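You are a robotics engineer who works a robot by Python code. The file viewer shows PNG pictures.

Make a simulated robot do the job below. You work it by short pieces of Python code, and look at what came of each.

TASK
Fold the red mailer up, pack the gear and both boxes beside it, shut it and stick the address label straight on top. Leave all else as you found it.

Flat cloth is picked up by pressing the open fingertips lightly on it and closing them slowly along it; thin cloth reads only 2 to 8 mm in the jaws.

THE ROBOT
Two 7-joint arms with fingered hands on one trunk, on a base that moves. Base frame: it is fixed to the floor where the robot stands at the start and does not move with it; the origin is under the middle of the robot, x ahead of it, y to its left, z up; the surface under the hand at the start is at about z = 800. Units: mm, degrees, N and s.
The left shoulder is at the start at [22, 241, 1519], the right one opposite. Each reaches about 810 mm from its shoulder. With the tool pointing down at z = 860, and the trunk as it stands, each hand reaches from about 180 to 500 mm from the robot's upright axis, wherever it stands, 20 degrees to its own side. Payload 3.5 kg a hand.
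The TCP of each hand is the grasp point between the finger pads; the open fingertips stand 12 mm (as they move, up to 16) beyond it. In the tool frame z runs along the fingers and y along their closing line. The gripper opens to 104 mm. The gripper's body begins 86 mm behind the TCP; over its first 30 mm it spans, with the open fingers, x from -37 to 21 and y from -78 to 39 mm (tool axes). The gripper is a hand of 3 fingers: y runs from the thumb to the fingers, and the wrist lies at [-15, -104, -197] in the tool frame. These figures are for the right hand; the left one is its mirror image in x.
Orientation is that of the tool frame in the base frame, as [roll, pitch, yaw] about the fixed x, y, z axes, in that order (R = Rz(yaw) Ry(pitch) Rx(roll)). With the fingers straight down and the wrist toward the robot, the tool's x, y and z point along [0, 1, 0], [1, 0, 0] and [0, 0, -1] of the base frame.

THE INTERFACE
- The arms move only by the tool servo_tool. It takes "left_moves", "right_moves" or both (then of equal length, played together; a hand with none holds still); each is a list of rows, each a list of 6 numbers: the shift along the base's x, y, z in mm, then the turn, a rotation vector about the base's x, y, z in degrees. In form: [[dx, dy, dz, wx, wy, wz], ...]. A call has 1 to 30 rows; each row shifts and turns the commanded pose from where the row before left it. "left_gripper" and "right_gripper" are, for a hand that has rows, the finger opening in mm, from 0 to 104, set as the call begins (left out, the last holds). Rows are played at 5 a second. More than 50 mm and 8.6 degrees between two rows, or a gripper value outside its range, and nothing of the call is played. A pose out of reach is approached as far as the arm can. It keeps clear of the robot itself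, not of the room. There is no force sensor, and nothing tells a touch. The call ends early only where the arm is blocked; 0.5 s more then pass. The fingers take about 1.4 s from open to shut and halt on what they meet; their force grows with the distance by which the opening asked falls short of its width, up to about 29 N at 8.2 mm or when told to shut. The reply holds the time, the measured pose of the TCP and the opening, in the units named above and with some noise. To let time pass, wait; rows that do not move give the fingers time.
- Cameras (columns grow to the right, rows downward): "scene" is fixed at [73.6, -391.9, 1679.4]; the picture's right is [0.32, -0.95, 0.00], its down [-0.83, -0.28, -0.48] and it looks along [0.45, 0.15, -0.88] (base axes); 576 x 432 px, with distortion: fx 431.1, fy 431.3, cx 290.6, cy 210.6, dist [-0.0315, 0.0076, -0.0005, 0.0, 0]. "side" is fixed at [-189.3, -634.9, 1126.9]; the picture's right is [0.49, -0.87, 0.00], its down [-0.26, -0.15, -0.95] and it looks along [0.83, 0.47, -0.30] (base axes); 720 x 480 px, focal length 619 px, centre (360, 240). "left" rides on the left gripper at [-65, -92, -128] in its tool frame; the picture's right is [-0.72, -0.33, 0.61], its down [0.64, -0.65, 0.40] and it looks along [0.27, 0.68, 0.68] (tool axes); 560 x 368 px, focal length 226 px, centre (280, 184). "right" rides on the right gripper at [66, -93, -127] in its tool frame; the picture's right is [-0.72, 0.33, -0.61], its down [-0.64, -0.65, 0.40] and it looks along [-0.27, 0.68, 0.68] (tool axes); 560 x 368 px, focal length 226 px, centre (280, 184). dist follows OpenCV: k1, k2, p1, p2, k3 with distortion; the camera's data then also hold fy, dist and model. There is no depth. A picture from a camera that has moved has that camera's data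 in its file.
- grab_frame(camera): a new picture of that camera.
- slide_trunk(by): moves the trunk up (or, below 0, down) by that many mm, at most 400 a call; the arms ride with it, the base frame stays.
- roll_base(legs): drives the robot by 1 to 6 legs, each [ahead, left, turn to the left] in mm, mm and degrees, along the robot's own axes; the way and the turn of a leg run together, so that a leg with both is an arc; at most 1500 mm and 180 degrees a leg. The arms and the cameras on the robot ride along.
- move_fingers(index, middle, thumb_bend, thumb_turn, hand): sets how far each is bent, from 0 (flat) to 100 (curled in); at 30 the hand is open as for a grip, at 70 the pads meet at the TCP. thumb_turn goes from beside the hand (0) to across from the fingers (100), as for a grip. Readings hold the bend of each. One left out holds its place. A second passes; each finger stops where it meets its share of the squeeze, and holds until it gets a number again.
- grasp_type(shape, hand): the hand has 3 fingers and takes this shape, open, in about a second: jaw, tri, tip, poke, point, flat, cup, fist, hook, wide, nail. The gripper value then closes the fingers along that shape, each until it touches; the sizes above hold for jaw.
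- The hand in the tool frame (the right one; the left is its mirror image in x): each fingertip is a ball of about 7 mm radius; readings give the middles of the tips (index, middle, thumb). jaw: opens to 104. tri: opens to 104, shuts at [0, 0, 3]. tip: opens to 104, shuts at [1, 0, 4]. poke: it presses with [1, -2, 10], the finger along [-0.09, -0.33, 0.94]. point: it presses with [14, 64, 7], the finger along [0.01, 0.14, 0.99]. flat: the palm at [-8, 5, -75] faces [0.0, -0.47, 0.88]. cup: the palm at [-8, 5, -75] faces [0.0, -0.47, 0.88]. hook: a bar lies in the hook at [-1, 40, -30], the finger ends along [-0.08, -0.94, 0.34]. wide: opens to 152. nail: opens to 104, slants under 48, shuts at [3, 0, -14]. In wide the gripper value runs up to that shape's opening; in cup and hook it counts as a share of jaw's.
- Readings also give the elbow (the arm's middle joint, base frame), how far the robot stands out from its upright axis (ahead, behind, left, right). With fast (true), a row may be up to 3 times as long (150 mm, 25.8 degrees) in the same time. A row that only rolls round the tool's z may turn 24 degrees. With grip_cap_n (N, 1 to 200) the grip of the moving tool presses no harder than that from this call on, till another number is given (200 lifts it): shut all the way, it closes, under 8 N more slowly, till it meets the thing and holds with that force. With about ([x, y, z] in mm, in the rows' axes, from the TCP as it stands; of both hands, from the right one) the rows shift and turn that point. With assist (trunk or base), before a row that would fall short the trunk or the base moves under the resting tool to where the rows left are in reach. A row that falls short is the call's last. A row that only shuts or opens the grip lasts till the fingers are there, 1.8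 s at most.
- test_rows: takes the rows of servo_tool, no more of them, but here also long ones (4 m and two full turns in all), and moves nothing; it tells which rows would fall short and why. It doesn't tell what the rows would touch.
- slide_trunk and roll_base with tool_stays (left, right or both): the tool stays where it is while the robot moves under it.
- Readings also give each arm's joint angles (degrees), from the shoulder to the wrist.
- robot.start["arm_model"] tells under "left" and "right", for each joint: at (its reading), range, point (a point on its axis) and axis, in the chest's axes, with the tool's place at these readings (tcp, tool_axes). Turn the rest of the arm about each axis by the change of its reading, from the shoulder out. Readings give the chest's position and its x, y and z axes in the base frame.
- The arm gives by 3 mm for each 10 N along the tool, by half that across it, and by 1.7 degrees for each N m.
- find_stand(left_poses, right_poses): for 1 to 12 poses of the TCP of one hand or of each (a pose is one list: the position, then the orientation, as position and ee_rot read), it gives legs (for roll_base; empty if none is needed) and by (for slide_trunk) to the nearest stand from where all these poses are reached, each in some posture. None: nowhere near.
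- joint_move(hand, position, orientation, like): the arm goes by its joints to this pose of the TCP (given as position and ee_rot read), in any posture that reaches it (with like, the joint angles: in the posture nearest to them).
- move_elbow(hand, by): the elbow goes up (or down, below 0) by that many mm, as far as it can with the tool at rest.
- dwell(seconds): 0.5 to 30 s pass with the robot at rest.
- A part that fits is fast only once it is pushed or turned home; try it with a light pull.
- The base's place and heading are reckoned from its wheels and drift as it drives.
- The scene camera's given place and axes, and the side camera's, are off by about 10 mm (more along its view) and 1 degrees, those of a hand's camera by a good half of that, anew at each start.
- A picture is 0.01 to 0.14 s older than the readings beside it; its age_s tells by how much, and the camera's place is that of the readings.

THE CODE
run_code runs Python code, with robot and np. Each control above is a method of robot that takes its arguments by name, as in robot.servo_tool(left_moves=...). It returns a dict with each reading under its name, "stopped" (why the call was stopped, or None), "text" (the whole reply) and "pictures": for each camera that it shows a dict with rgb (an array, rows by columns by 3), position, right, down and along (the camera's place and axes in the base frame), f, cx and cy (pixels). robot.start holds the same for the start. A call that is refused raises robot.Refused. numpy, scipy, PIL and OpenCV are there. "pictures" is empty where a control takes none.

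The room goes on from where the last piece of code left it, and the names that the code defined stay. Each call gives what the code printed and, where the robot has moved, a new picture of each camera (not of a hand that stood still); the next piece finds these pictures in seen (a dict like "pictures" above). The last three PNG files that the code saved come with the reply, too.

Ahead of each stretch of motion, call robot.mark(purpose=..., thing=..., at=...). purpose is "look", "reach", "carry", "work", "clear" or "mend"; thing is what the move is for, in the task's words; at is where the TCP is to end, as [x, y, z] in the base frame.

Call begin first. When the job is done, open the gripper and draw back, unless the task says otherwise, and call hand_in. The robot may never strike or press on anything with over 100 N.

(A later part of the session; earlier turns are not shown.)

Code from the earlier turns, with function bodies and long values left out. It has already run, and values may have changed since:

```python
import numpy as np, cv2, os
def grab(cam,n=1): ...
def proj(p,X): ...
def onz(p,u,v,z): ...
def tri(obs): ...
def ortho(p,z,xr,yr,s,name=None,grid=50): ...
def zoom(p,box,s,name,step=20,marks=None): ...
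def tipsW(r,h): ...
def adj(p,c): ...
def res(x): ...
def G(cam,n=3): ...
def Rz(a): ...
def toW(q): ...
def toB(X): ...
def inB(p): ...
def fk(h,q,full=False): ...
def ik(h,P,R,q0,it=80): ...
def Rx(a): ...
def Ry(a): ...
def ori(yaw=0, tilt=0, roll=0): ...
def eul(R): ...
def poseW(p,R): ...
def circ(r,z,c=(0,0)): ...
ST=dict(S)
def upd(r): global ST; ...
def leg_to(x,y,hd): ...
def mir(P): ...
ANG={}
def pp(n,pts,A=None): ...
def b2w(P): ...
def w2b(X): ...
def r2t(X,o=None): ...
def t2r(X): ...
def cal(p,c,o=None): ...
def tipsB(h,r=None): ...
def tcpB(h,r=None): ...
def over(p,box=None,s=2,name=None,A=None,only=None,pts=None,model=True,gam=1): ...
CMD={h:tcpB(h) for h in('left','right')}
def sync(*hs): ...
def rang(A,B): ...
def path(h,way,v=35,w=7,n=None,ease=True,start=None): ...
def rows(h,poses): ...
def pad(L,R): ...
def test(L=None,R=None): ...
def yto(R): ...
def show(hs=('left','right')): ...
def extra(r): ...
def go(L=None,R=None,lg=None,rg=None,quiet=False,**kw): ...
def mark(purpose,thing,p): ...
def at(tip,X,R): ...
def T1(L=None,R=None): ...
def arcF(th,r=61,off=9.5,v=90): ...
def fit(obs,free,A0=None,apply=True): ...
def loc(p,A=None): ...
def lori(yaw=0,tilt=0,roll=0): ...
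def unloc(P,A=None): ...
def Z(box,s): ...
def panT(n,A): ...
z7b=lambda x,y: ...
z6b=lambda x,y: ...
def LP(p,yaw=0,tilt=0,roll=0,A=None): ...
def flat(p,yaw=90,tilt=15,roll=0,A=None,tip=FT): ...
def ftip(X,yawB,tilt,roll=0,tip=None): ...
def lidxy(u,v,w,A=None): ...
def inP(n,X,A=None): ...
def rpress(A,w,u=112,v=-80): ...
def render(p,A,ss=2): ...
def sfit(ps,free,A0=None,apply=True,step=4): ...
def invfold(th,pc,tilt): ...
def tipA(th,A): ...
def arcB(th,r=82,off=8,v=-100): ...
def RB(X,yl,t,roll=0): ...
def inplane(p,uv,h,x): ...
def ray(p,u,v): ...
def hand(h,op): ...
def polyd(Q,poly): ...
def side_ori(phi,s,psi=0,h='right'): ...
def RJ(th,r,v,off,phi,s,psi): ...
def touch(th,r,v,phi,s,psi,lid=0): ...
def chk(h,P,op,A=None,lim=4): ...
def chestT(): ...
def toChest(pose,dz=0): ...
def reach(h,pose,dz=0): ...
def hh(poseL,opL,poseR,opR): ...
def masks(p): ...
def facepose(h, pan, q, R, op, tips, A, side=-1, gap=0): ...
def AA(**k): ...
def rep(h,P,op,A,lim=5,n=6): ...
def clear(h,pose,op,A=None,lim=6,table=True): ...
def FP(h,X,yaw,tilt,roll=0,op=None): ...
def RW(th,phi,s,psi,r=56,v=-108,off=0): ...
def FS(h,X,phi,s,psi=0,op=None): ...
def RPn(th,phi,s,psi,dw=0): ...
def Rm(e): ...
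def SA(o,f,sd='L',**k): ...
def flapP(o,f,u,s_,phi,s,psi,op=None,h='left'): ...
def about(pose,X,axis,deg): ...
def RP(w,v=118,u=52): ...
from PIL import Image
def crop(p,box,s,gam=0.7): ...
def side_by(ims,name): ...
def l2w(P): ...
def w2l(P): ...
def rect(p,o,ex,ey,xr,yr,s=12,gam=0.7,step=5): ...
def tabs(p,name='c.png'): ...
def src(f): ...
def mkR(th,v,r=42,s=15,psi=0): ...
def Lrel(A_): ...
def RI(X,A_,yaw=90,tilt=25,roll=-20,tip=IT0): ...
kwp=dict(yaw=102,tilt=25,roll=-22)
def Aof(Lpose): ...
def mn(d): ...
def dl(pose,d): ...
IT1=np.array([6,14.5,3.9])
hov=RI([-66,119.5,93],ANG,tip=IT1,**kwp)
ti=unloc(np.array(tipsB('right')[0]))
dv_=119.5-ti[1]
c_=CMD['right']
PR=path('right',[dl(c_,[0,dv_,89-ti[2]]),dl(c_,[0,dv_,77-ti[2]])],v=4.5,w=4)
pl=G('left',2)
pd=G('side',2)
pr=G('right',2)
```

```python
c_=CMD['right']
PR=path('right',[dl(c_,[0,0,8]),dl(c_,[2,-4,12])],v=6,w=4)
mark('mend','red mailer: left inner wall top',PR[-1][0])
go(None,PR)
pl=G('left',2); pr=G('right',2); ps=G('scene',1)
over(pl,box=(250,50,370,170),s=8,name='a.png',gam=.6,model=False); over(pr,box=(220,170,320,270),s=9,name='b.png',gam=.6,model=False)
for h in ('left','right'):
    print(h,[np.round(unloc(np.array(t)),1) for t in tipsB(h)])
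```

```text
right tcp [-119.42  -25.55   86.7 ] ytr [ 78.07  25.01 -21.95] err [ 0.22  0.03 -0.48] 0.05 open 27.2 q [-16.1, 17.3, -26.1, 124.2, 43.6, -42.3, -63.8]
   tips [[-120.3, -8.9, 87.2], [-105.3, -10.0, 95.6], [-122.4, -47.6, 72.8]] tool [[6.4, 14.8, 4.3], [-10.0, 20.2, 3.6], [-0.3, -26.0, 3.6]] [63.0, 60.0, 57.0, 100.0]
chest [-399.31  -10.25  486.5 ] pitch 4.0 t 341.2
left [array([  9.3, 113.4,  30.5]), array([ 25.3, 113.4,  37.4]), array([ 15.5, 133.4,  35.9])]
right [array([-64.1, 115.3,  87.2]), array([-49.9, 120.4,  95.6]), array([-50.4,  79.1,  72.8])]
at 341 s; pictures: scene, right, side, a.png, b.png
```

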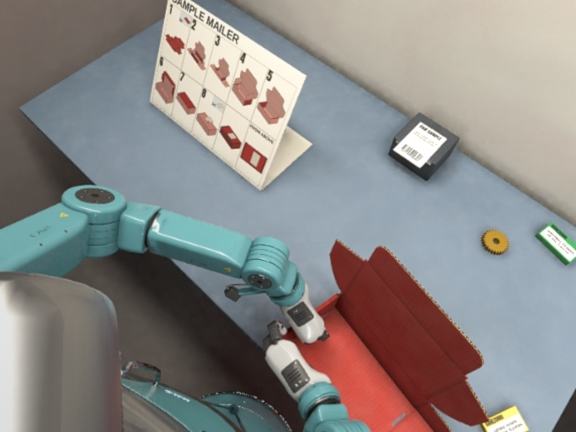

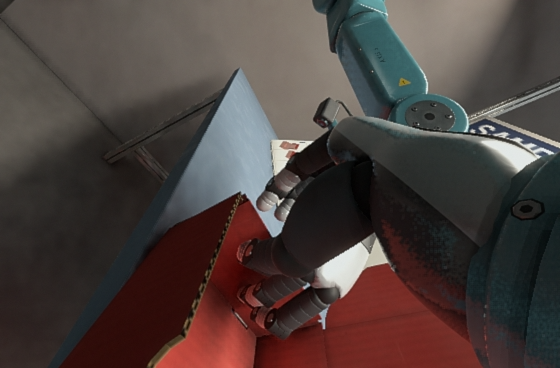

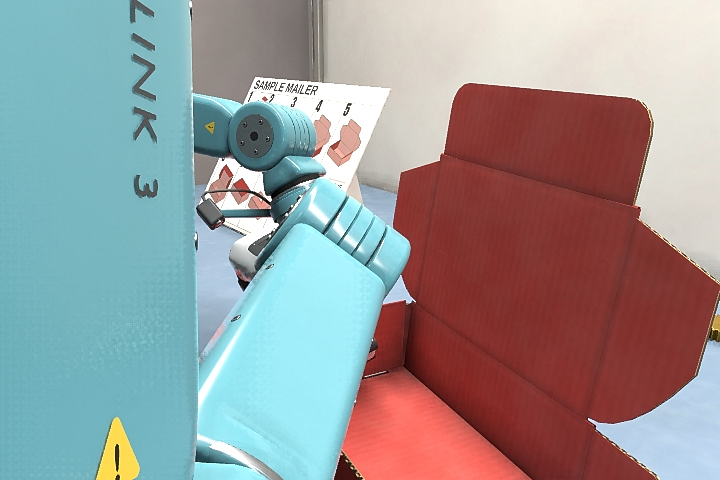

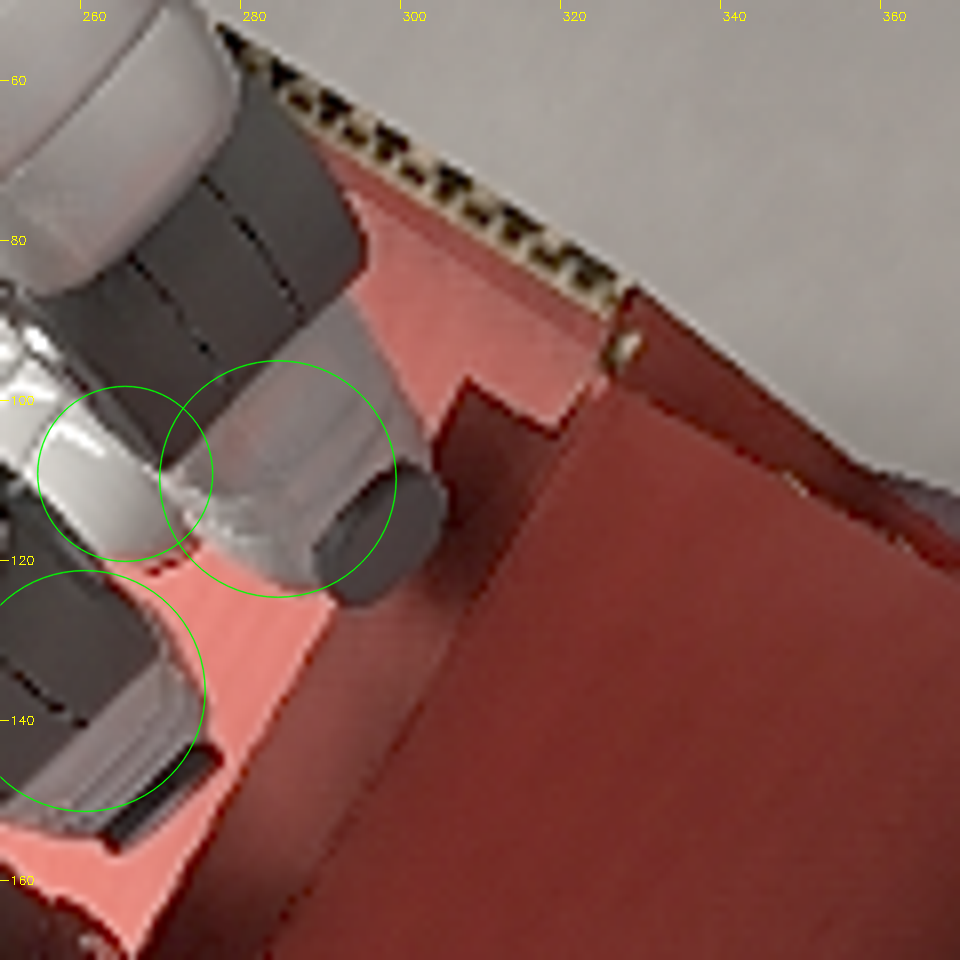

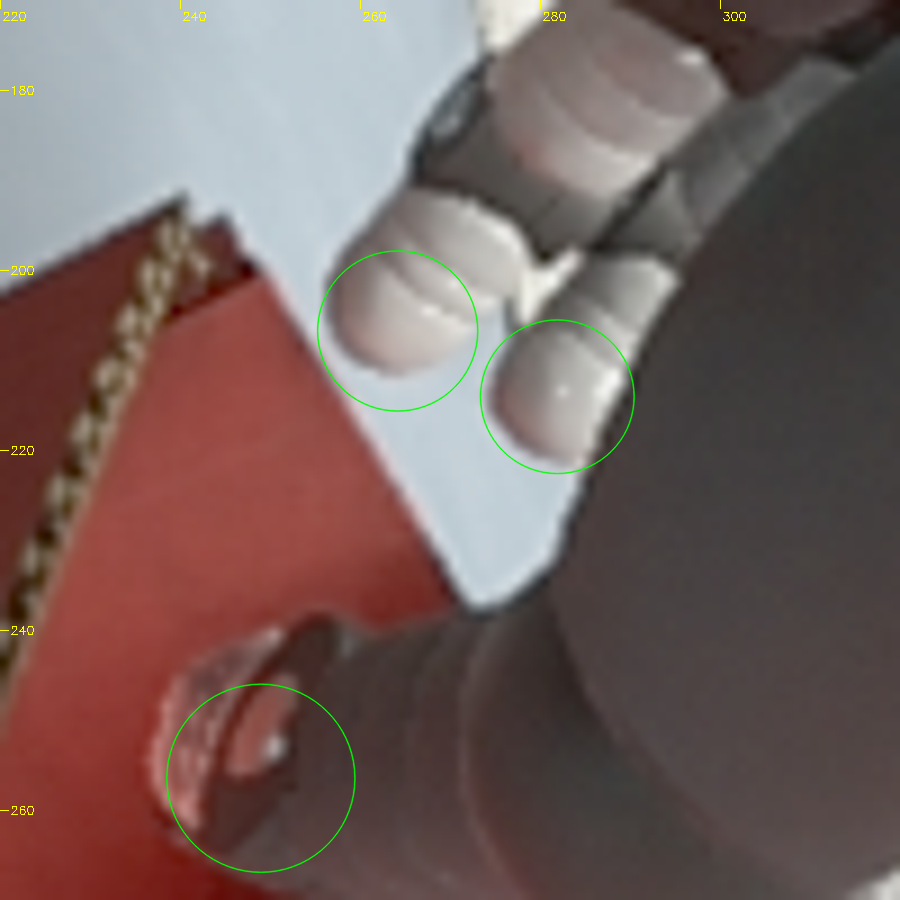

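```python
print(src(tri)); print(src(ray))
print(np.round(w2l(pl['position']),1),np.round(w2l(pr['position']),1))
def T2(*obs):
    o=tri(list(obs)) if tri.__code__.co_argcount==1 else tri(*obs)
    return o
for nm_,a_,b_ in (('inner corner',(308.3,97.3),(249.3,200)),('outer top in',(324.0,96.8),(245.3,193.8)),('outer top out',(326.2,98.6),(245.3,193.8)),('front wall corner',(329.3,85.7),(240.5,191.5))):
    try:
        o=tri([(pl,*a_),(pr,*b_)])
        print(nm_,o)
    except Exception as e: print('E',e)
```

```text
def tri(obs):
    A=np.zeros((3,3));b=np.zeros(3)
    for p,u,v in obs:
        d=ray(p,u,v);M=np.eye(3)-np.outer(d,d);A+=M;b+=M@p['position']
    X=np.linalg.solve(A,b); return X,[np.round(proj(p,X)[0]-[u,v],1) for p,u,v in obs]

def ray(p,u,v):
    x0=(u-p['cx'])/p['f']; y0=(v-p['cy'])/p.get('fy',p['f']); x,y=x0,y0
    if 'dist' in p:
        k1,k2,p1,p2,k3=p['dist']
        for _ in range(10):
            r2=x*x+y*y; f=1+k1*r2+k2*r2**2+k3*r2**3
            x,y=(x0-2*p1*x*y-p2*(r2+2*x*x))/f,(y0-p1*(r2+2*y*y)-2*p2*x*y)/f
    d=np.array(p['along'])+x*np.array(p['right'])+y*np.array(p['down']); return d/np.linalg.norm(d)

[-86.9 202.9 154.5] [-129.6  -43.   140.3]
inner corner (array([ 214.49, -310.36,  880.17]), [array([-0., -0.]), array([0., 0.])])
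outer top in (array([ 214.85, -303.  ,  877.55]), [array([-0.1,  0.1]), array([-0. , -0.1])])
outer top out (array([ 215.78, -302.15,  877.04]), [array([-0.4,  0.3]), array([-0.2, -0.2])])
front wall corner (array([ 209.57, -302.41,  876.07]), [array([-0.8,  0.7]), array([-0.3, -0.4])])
at 341 s; pictures: none, as the robot has not moved
```

```python
ps=G('scene',3); pd=G('side',3)
ANG.update(B=84,F=87,sL=75,iL=105)
sfit([ps,pl,pr],['du','dv','yaw','B','lid','F'],step=2)
print(np.round(w2l([214.49,-310.36,880.17]),1),np.round(w2l([214.85,-303,877.55]),1))
for h in ('left','right'):
    print(h,[np.round(unloc(np.array(t)),1) for t in tipsB(h)])
over(pd,s=2,name='c.png',gam=.7)
B0=ANG['B']
pin_=mkR(B0,-168,s=30); pre=mkR(B0,-222,r=62,s=30)
PR=path('right',[dl(CMD['right'],[-2,-15,35]),LP([-40,-60,150],70,25,-5),(loc([25,-215,125]),side_ori(86,48,0)),(loc([72,-232,78]),side_ori(B0,33,0)),pre,pin_],v=38,w=7.5)
print(len(PR),T1(None,PR[:30]))
print([mn(clear('right',p_,36,ANG,lim=14)) for p_ in PR])
print([hh(CMD['left'],10,p_,36) for p_ in PR[:5]])
```

```text
{'du': -103.1, 'dv': -141.9, 'yaw': -21.3, 'B': 82.1, 'lid': 0.2, 'F': 88.2} cost 2533 -> 424
[-74.2 118.6  79.2] [-78.1 124.9  76.5]
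left [array([  8.8, 112.4,  30.5]), array([ 24.8, 111.6,  37.4]), array([ 15.9, 132.1,  35.9])]
right [array([-64.4, 117.6,  87.2]), array([-50. , 122.1,  95.6]), array([-52.3,  80.8,  72.8])]
24 right hand would fall short: row 6 (row 6: joint 4 at its end (1 is at the shoulder); short by 12.0 mm and 2.0 degrees; another posture of the arm reaches the last pose; with assist the robot looks for a place from which the rows are in reach)
[None, None, None, None, None, None, None, None, None, None, None, None, None, None, None, None, None, None, None, None, None, None, ('tT-eBR', 11.9), None]
[('palm/mT', 2.5), ('palm/mT', 3.5), ('palm/mT', 15.7), ('palm/mT', 35.0), ('palm/iT', 63.8)]
at 341 s; pictures: scene, side, c.png
```

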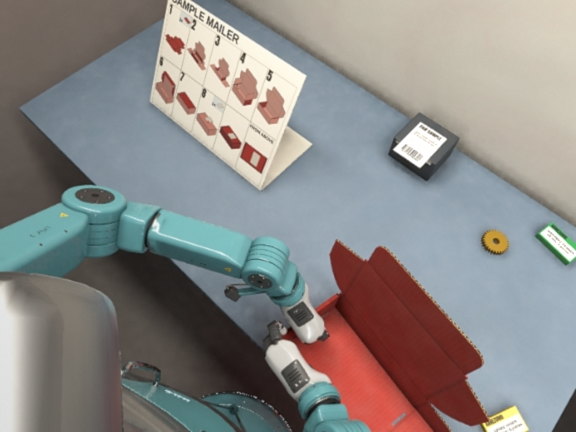

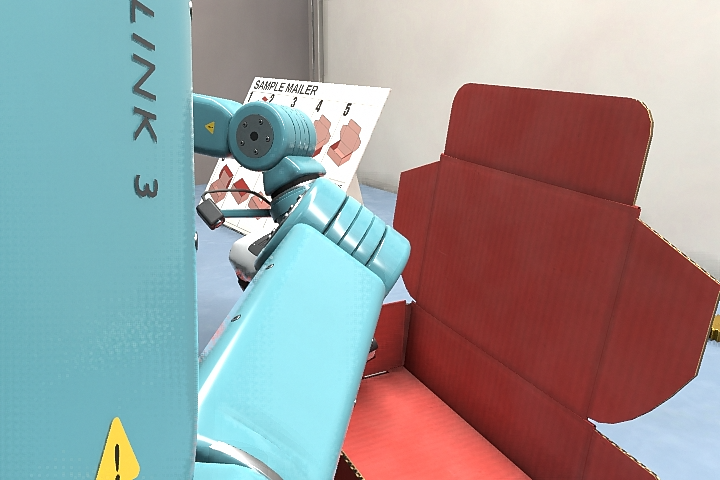

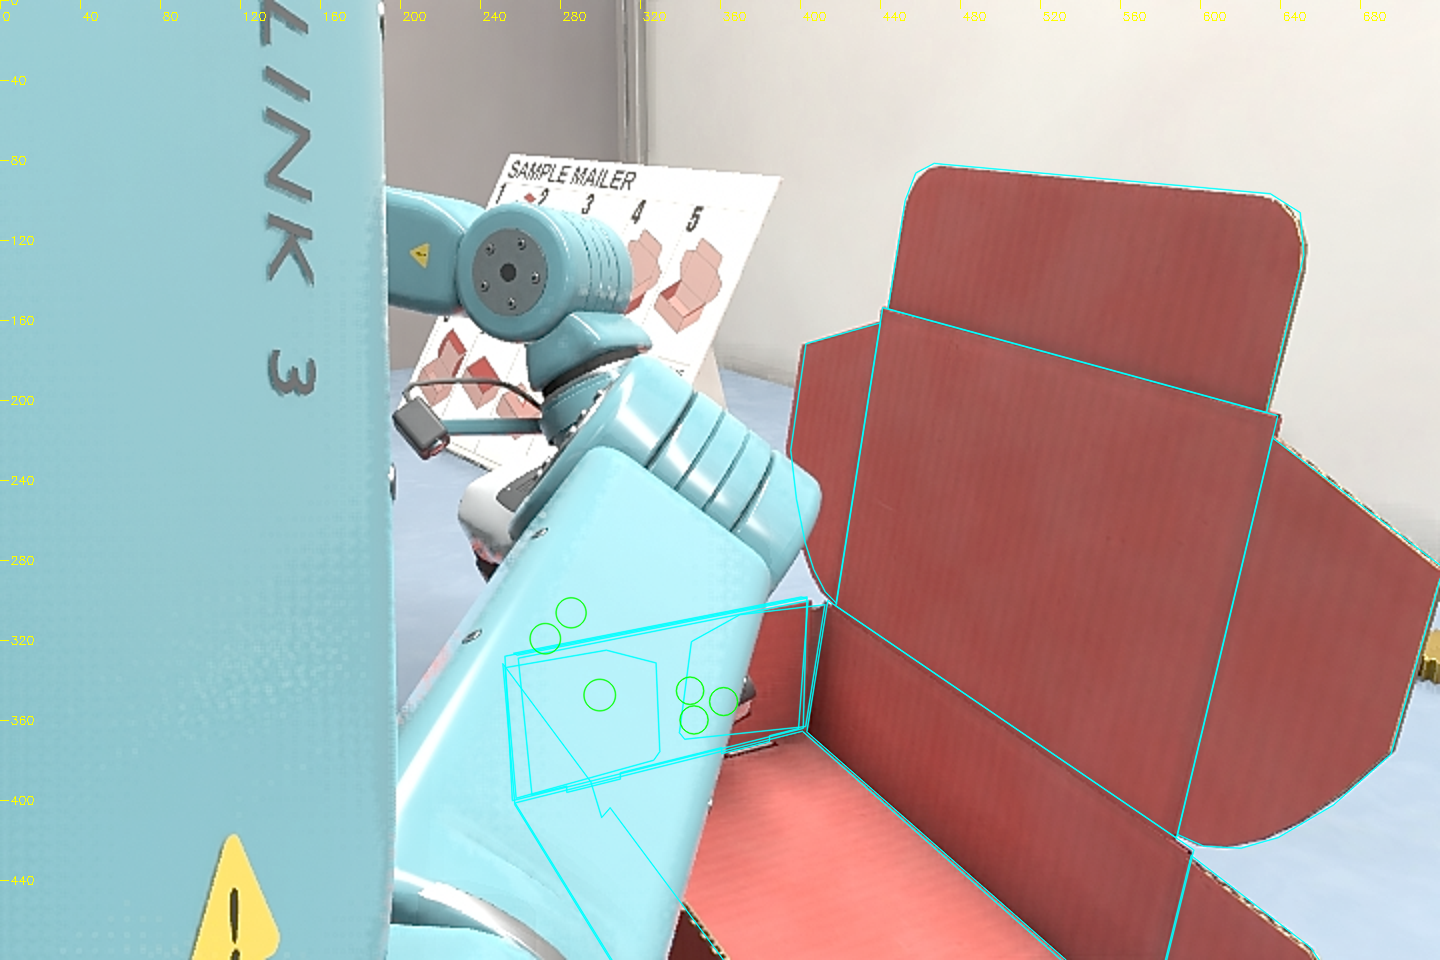

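```python
PR=path('right',[dl(CMD['right'],[0,-22,12]),LP([-15,-40,100],85,25,-8),(loc([25,-200,95]),side_ori(86,50,5)),(loc([72,-232,72]),side_ori(B0,33,0)),pre,pin_],v=38,w=7.5)
print(len(PR),T1(None,PR[:30]))
print([mn(clear('right',p_,36,ANG,lim=14)) for p_ in PR])
print([hh(CMD['left'],10,p_,36) for p_ in PR[:5]])
```

```text
24 every row is in reach
[None, None, None, None, None, None, None, None, None, None, None, None, None, None, None, None, None, None, None, None, None, None, ('tT-eBR', 12.0), None]
[('palm/m', 5.1), ('palm/mT', -3.7), ('i/mT', 7.5), ('i/iT', 35.8), ('m/m', 62.9)]
at 341 s; pictures: scene, side
```

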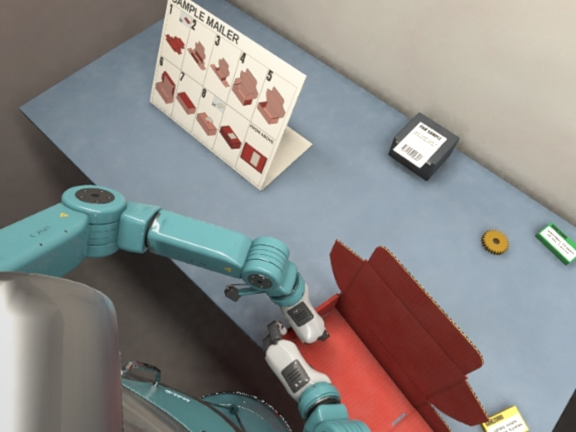

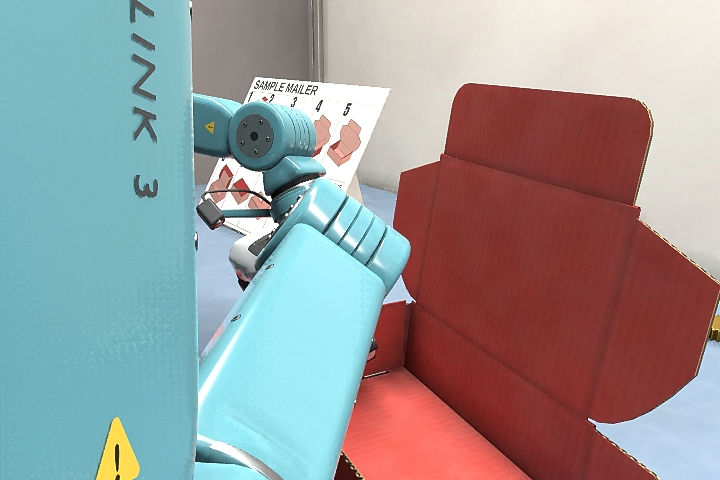

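```python
PR=path('right',[dl(CMD['right'],[-1,-70,7]),LP([-15,-60,100],85,25,-8),(loc([25,-200,95]),side_ori(86,50,5)),(loc([72,-232,72]),side_ori(B0,33,0)),pre,pin_],v=38,w=7.5)
t_=T1(None,PR[:30]); print(len(PR),t_)
c_=[mn(clear('right',p_,36,ANG,lim=10)) for p_ in PR]; print(c_)
h_=[hh(CMD['left'],10,p_,30) for p_ in PR[:5]]; print(h_)
if t_.startswith('every') and min(x[1] for x in h_)>3:
    mark('mend','red mailer: back wall',pin_[0])
    go(None,PR,rg=32)
    pr=G('right',1); over(pr,s=2,name='b.png',gam=.7)
```

```text
25 every row is in reach
[None, None, None, None, None, None, None, None, None, None, None, None, None, None, None, None, None, None, None, None, None, None, None, None, None]
[('palm/m', 10.2), ('i/mT', 10.5), ('i/mT', 17.5), ('i/mT', 37.9), ('i/iT', 66.9)]
right tcp [ -86.48 -328.01   44.2 ] ytr [-25.42  -6.76  59.88] err [-2.27  1.53  1.6 ] 0.22 open 30.7 q [-29.7, 28.2, 14.3, 100.0, 99.0, -32.4, -3.0]
   tips [[-62.5, -331.7, 44.3], [-67.9, -339.7, 29.3], [-106.9, -314.5, 46.1]] tool [[6.0, 23.1, 4.6], [-11.9, 23.4, 3.9], [0.9, -24.3, 3.4]] [58.0, 58.0, 58.0, 100.0]
chest [-398.91   -9.75  486.  ] pitch 4.0 t 346.8
at 347 s; pictures: scene, right, side, b.png
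```

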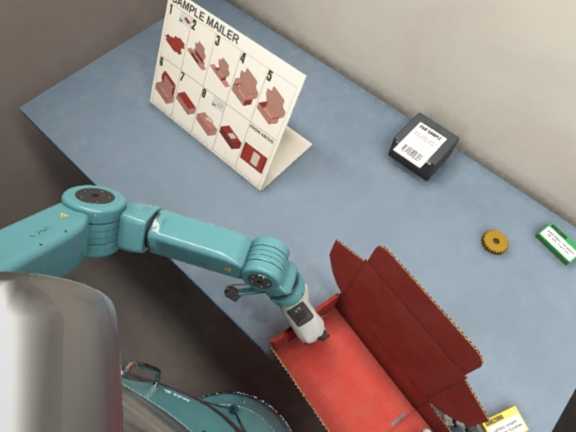

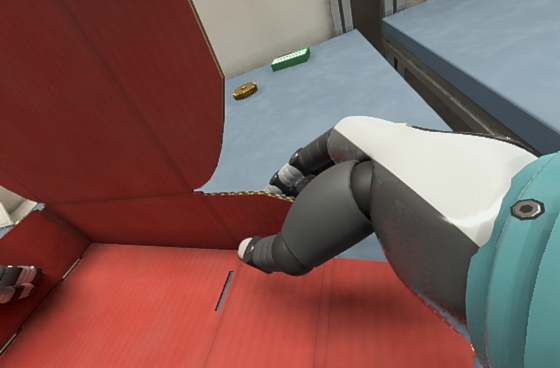

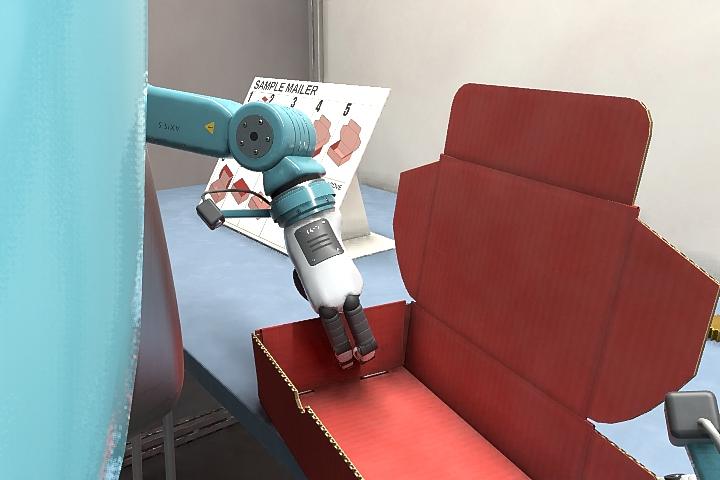

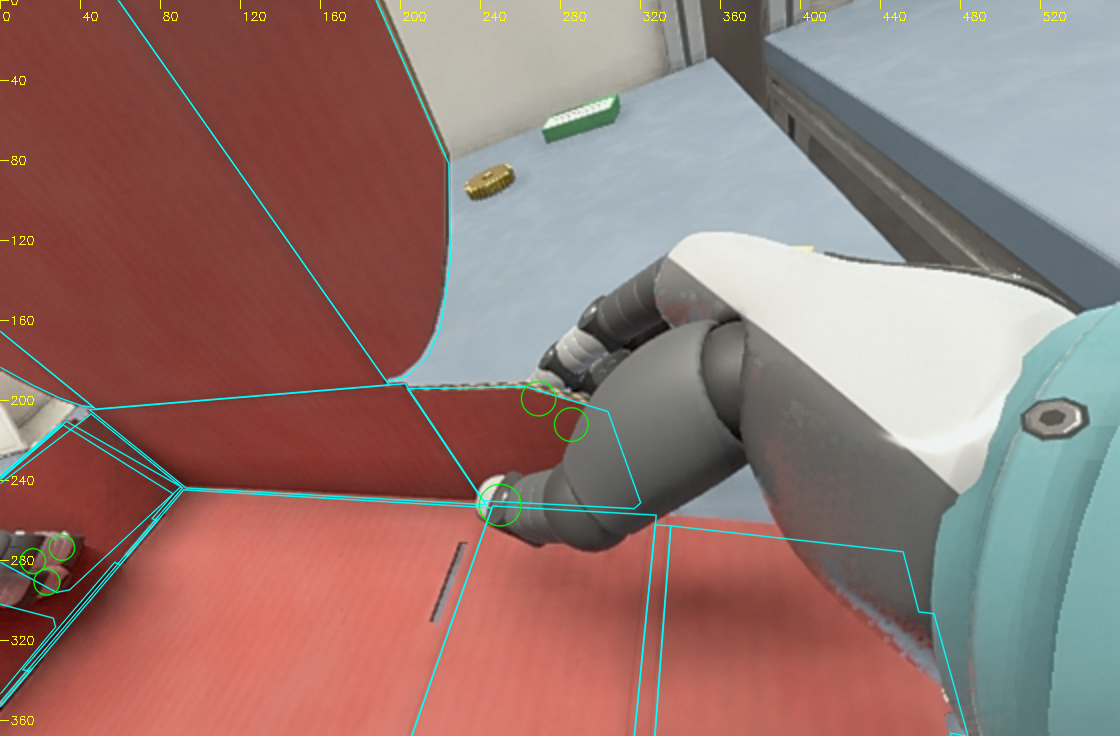

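```python
pr=G('right',4); pd=G('side',3)
im=rect(pr,[0,0,1.7],[0,-1,0],[1,0,0],(105,290),(-20,95),s=7,gam=1,step=10)
a=np.asarray(im).astype(float)
g=a[...,0]; g=g-cv2.GaussianBlur(g,(0,0),20)
Image.fromarray(np.clip(128+g*12,0,255).astype(np.uint8)).save('b.png'); im.save('a.png')
over(pd,box=(240,290,440,420),s=6,name='c.png',gam=.6,model=False)
```

```text
at 347 s; pictures: b.png, a.png, c.png
```

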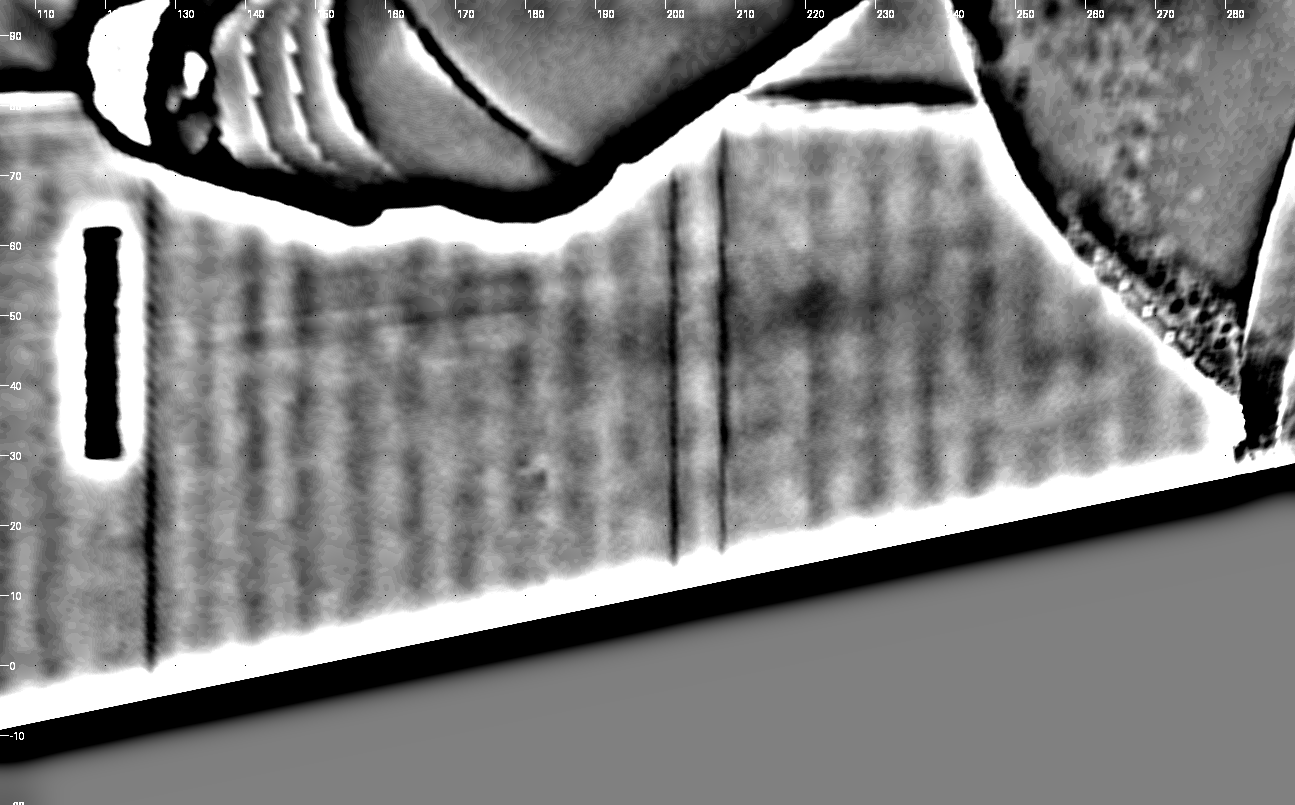

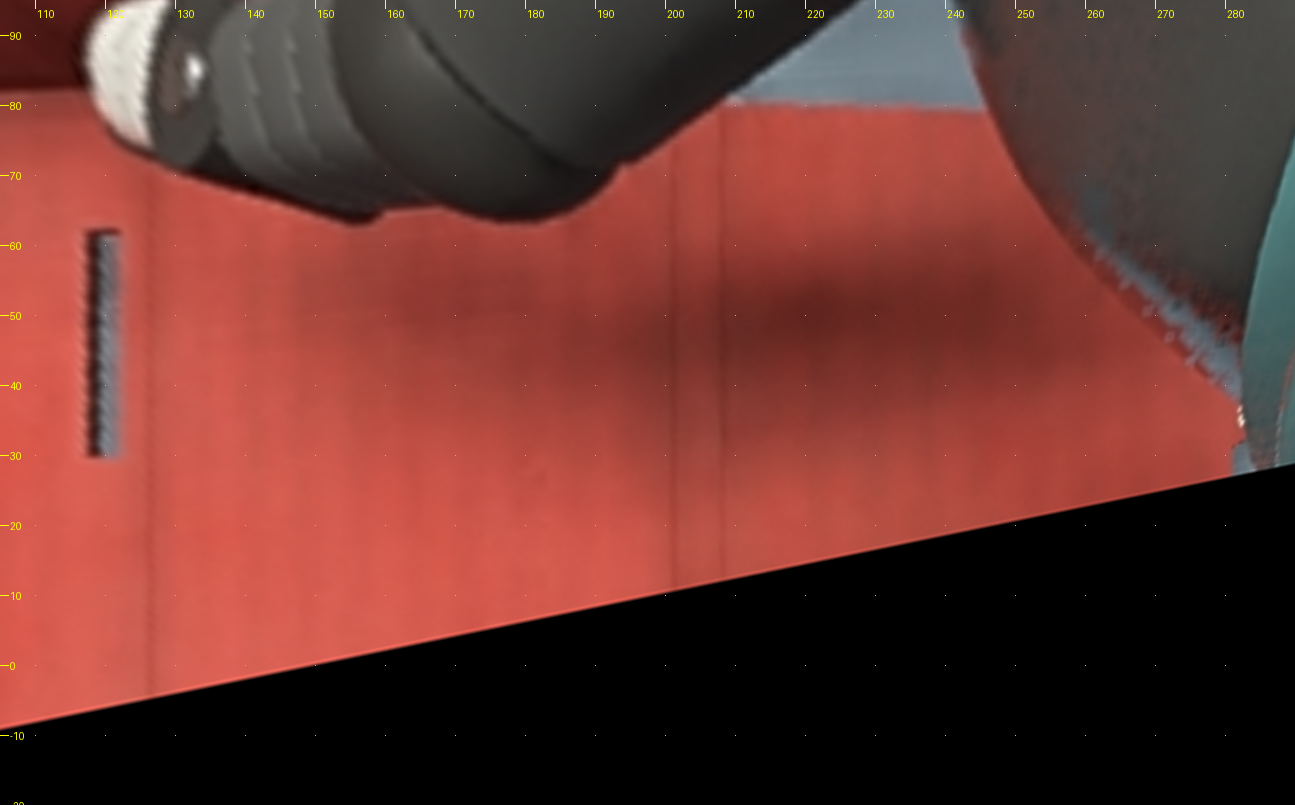

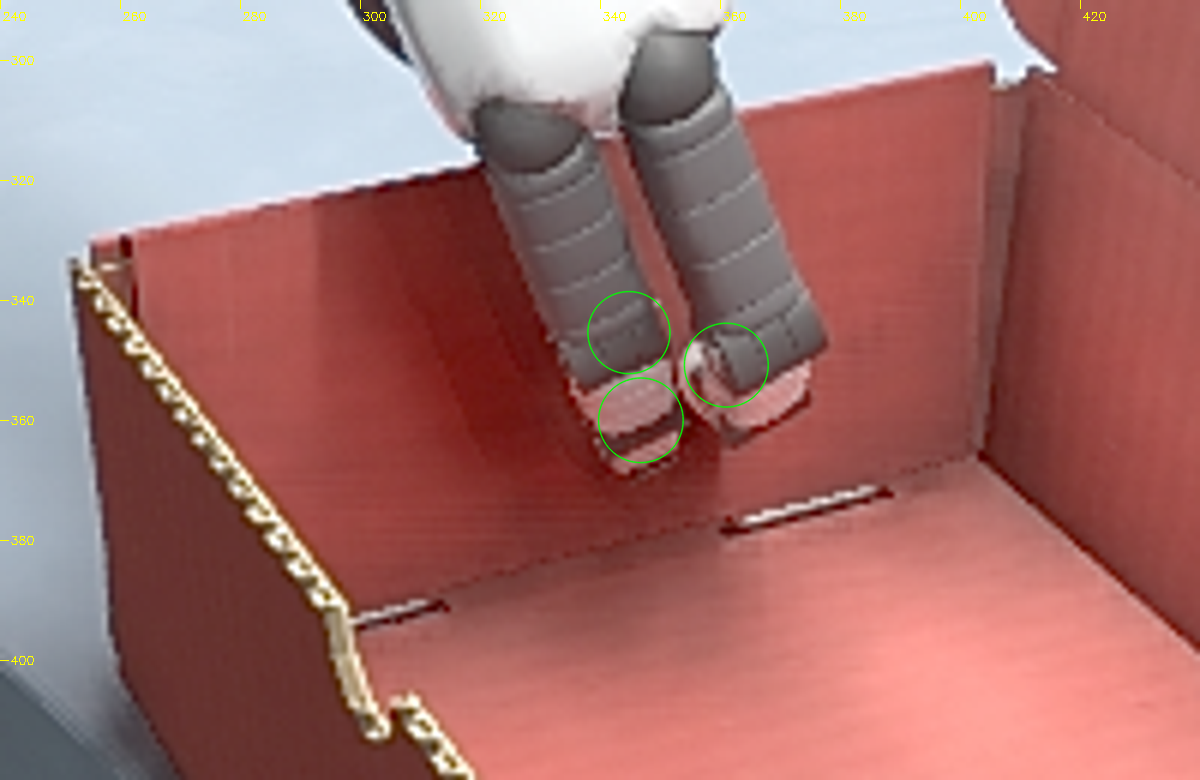

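```python
mark('work','red mailer: back wall',mkR(92,-168,s=30)[0])
go(None,[pin_],rg=0,quiet=True)
r=go(None,[mkR(t_,-168,s=30) for t_ in (85,88.5,91.5,93)])
pd=G('side',1); ps=G('scene',1)
A1_=AA(B=90); over(pd,s=2,name='c.png',gam=.7,A=A1_)
show(('left',))
```

```text
right tcp [ -92.09 -326.87   44.9 ] ytr [-20.18   2.71  60.01] err [-0.46 -0.22  1.96] 0.39 open 0.1 q [-27.8, 22.1, 19.2, 95.6, 107.6, -41.1, -24.7]
   tips [[-84.2, -323.3, 49.0], [-87.9, -330.7, 36.2], [-96.7, -321.5, 44.9]] tool [[6.3, 6.4, 3.4], [-8.8, 4.8, 2.6], [2.0, -6.2, 2.8]] [70.0, 71.0, 72.0, 100.0]
chest [-398.91   -9.75  486.  ] pitch 4.0 t 349.9
left tcp [-45.99 -34.72  36.7 ] ytr [-114.1    -8.09   17.88] err [3.91 0.11 1.7 ] 0.33 open 5.7 q [51.7, 19.7, -83.1, 92.7, -119.5, 52.1, 126.8]
   tips [[-52.2, -39.0, 29.9], [-38.8, -45.8, 36.9], [-40.3, -24.3, 35.8]] tool [[-5.5, 7.3, 4.3], [10.9, 7.1, 2.2], [0.1, -11.6, 2.7]] [69.0, 70.0, 67.0, 100.0]
chest [-398.91   -9.75  486.  ] pitch 4.0 t 349.9
at 350 s; pictures: scene, right, side, c.png
```

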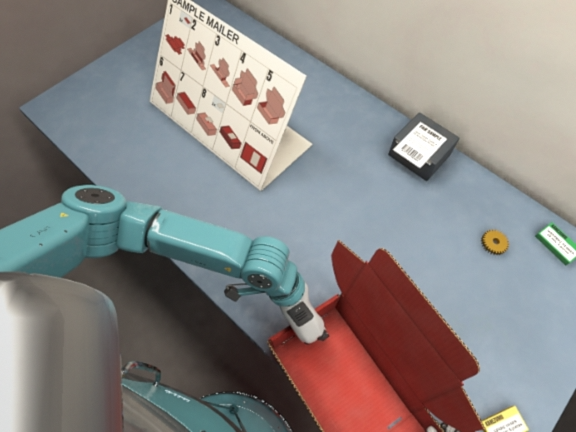

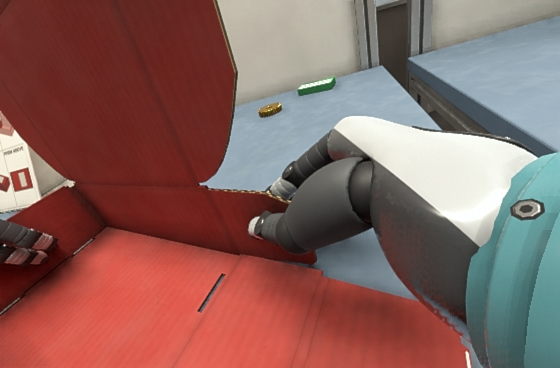

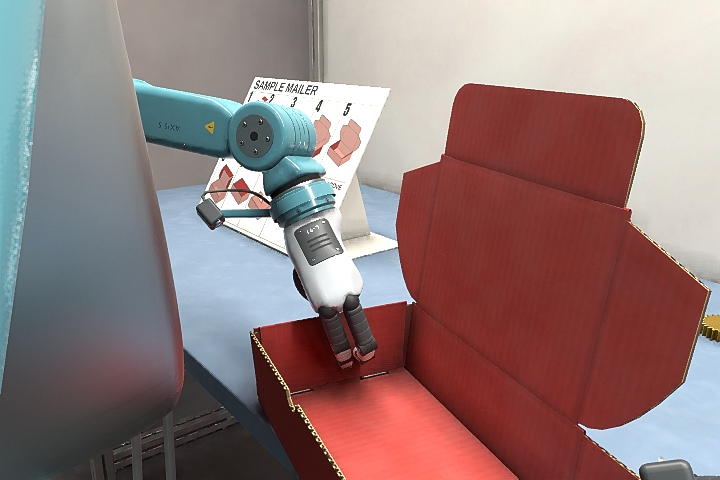

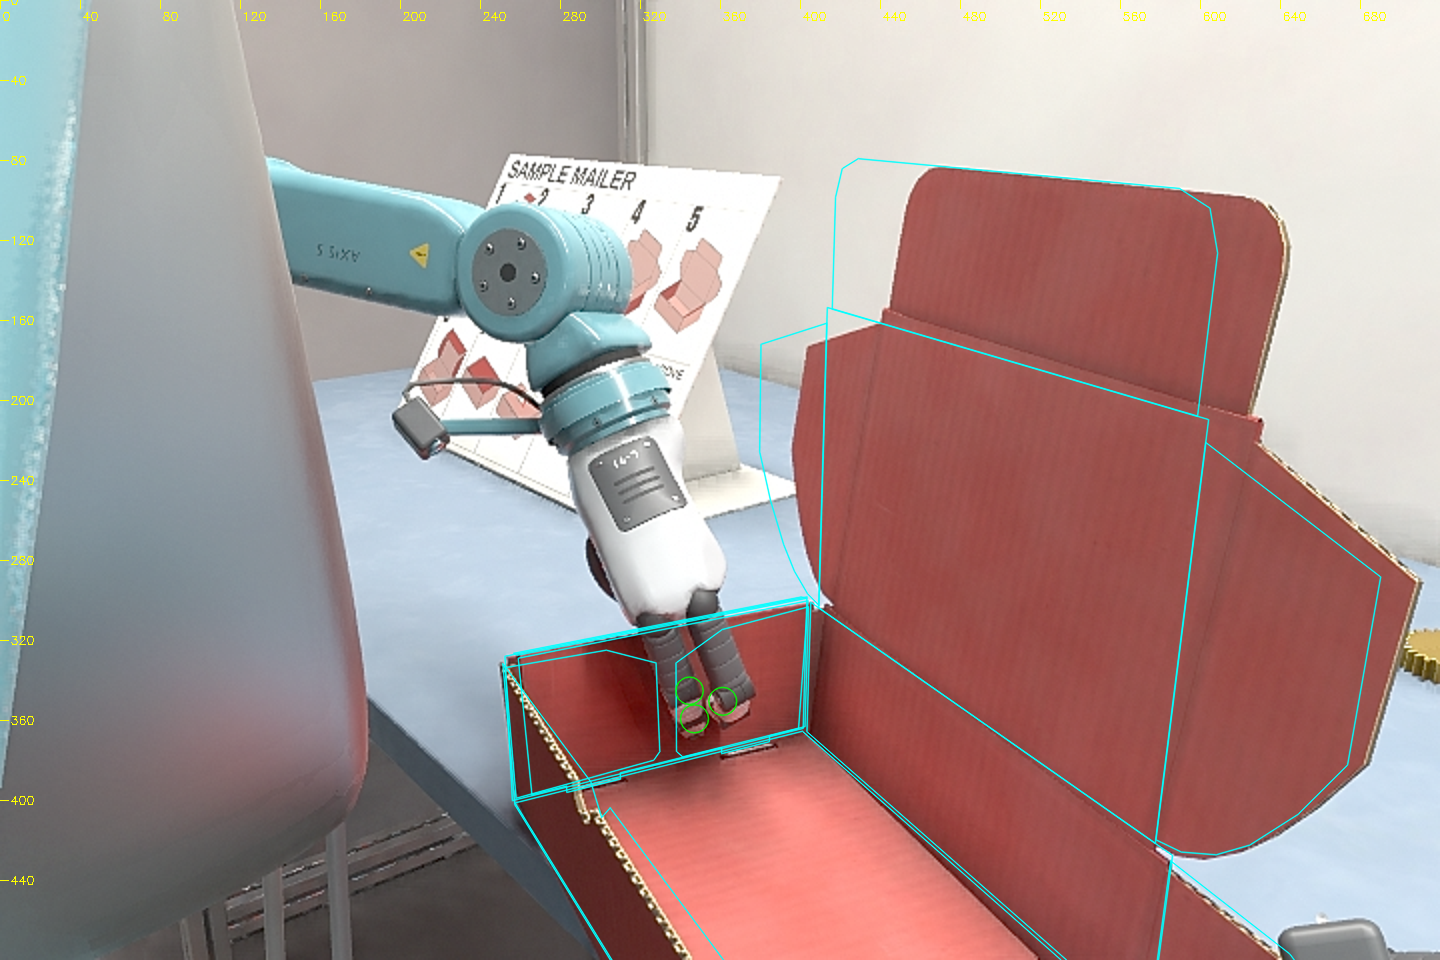

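```python
mark('work','red mailer: back wall',CMD['left'][0])
r=upd(robot.servo_tool(left_moves=[[0]*6]*3,left_gripper=15)); show()
pd=G('side',1); ps=G('scene',1); pr=G('right',1)
ANG['B']=89
sfit([ps,pd,pr],['du','dv','yaw','B','lid','F'],step=2)
over(pd,s=2,name='c.png',gam=.7)
for h in ('left','right'):
    print(h,[np.round(unloc(np.array(t)),1) for t in tipsB(h)])
```

```text
left tcp [-46.24 -35.39  37.1 ] ytr [-114.12   -8.     17.98] err [ 3.66 -0.56  2.1 ] 0.26 open 15.2 q [51.8, 19.6, -83.0, 92.7, -119.5, 52.2, 126.9]
   tips [[-55.8, -45.1, 30.4], [-41.1, -52.3, 36.8], [-38.8, -20.2, 36.1]] tool [[-6.0, 13.6, 3.2], [11.5, 13.3, 2.1], [-0.5, -16.6, 3.3]] [64.0, 67.0, 64.0, 100.0]
right tcp [ -92.81 -324.67   43.  ] ytr [-19.99   2.65  60.11] err [-1.18  1.98  0.06] 0.24 open 0.1 q [-27.7, 22.1, 19.0, 95.7, 107.6, -41.0, -24.6]
   tips [[-84.9, -321.1, 47.1], [-88.6, -328.5, 34.3], [-97.5, -319.3, 43.1]] tool [[6.3, 6.4, 3.4], [-8.8, 4.8, 2.6], [2.0, -6.2, 2.8]] [70.0, 71.0, 72.0, 100.0]
chest [-398.91   -9.75  486.  ] pitch 4.0 t 351.4
{'du': -105.4, 'dv': -137.7, 'yaw': -23.5, 'B': 84.0, 'lid': -1.5, 'F': 100.6} cost 10983 -> 901
left [array([  8.5, 104.7,  30.4]), array([ 24.8, 103.9,  36.8]), array([ 14.1, 134.3,  36.1])]
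right [array([  92.1, -159.9,   47.1]), array([  91.6, -168.2,   34.3]), array([  79.8, -163.3,   43.1])]
at 352 s; pictures: scene, left, side, c.png
```

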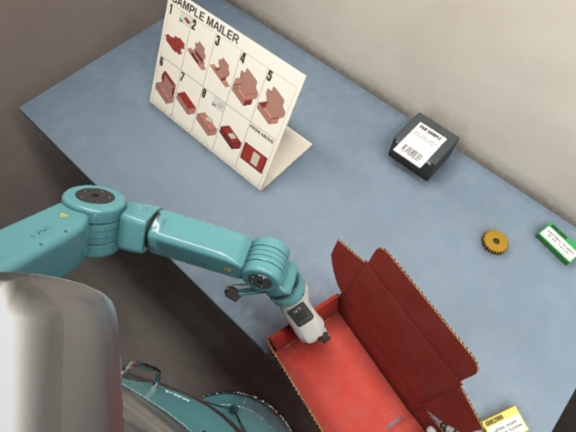

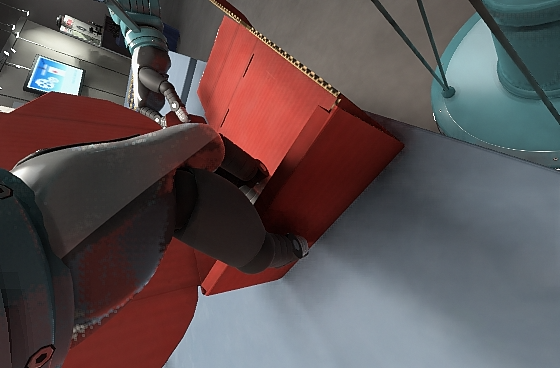

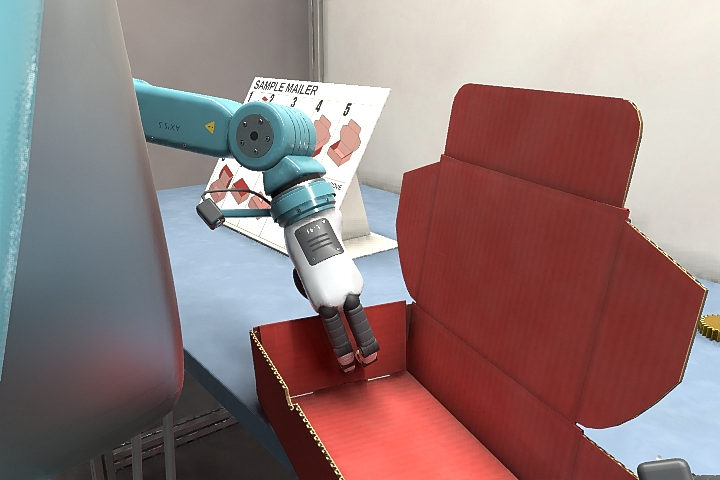

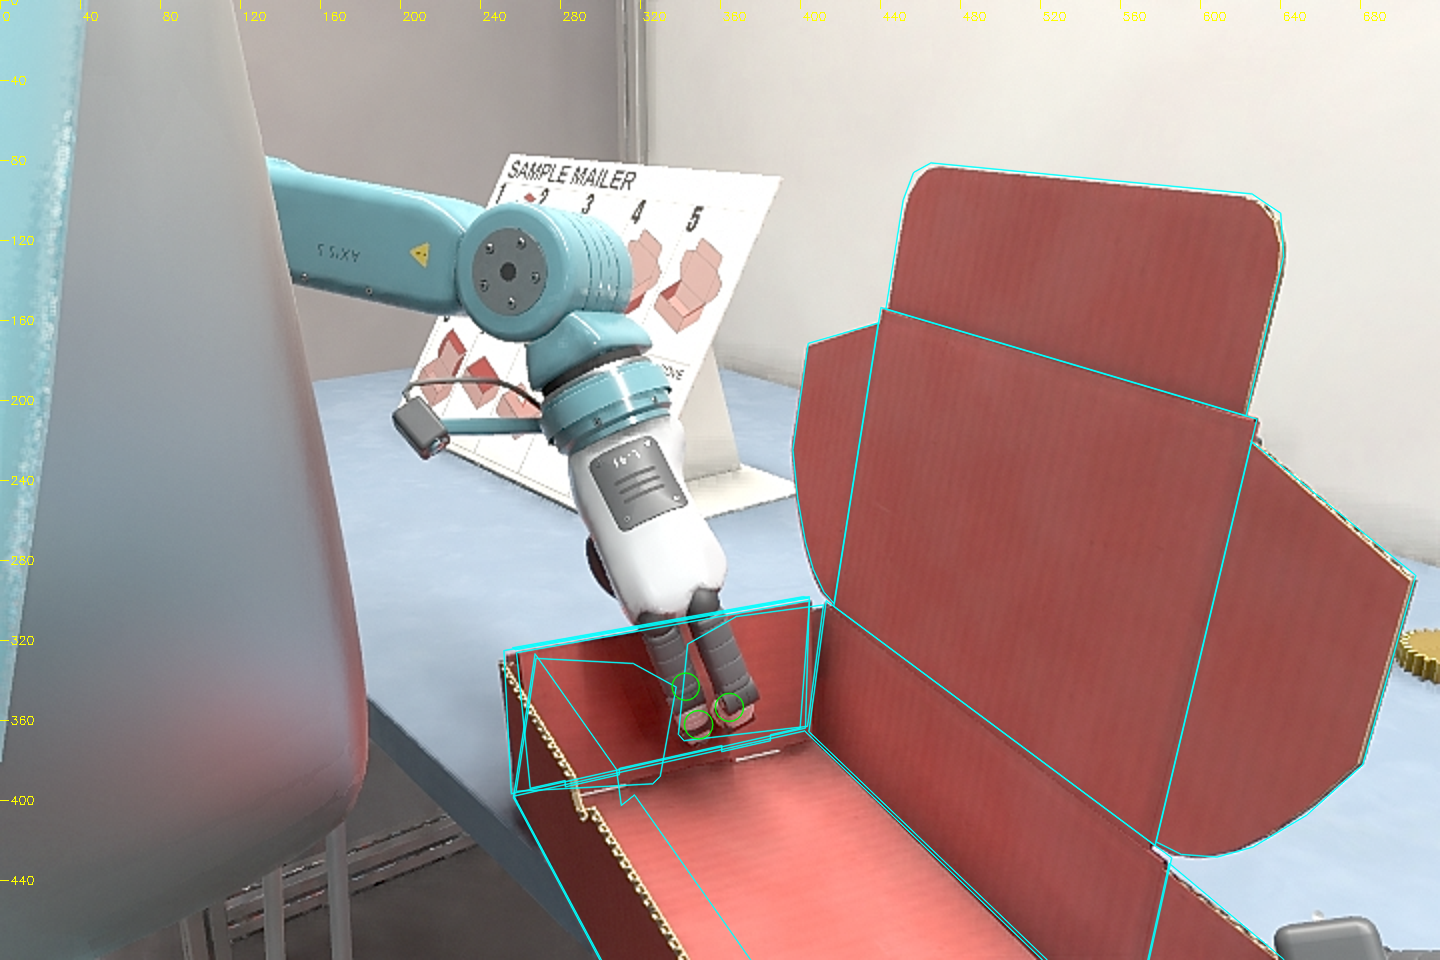

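```python
ANG['F']=86
pl=G('left',1); sfit([ps,pl,pr],['du','dv','yaw','B','lid','eBR'],step=2)
pn=mkR(84,-163,r=50,s=11); PR=path('right',[pn],v=20,w=6)
PR2=[mkR(t_,-163,r=50,s=11) for t_ in (87,90,92.5,94)]
print(len(PR),T1(None,PR+PR2)); print([mn(clear('right',p_,16,ANG,lim=25)) for p_ in PR]); print(clear('right',PR2[-1],16,AA(B=90),lim=25))
# neighbouring table
for uv_ in ((408,57),(560,130),(560,30),(383,66),(440,122)):
    print(uv_,np.round(w2b(onz(pr,*uv_,800.))))
over(pr,s=2,name='c.png',gam=.7)
```

```text
{'du': -104.2, 'dv': -138.3, 'yaw': -23.7, 'B': 84.3, 'lid': -1.4, 'eBR': -0.6} cost 804 -> 690
5 every row is in reach
[('tT-eBR', 6.1), ('tT-eBR', 6.8), ('iT-eBR', 7.2), ('iT-eBR', 6.9), ('mT-eBR', 6.5)]
{'iT-eBR': 2.3, 'mT-eBR': 3.5, 'i-eBR': 4.7, 'm-eBR': 5.8, 'tT-eBR': 12.2, 't-eBR': 14.6, 'wrist-table': 22.8}
(408, 57) [ 462. -659.   -1.]
(560, 130) [  -3. -599.   -1.]
(560, 30) [ 300. -855.   -1.]
(383, 66) [ 452. -593.   -1.]
(440, 122) [  74. -534.   -1.]
at 352 s; pictures: scene, side, c.png
```

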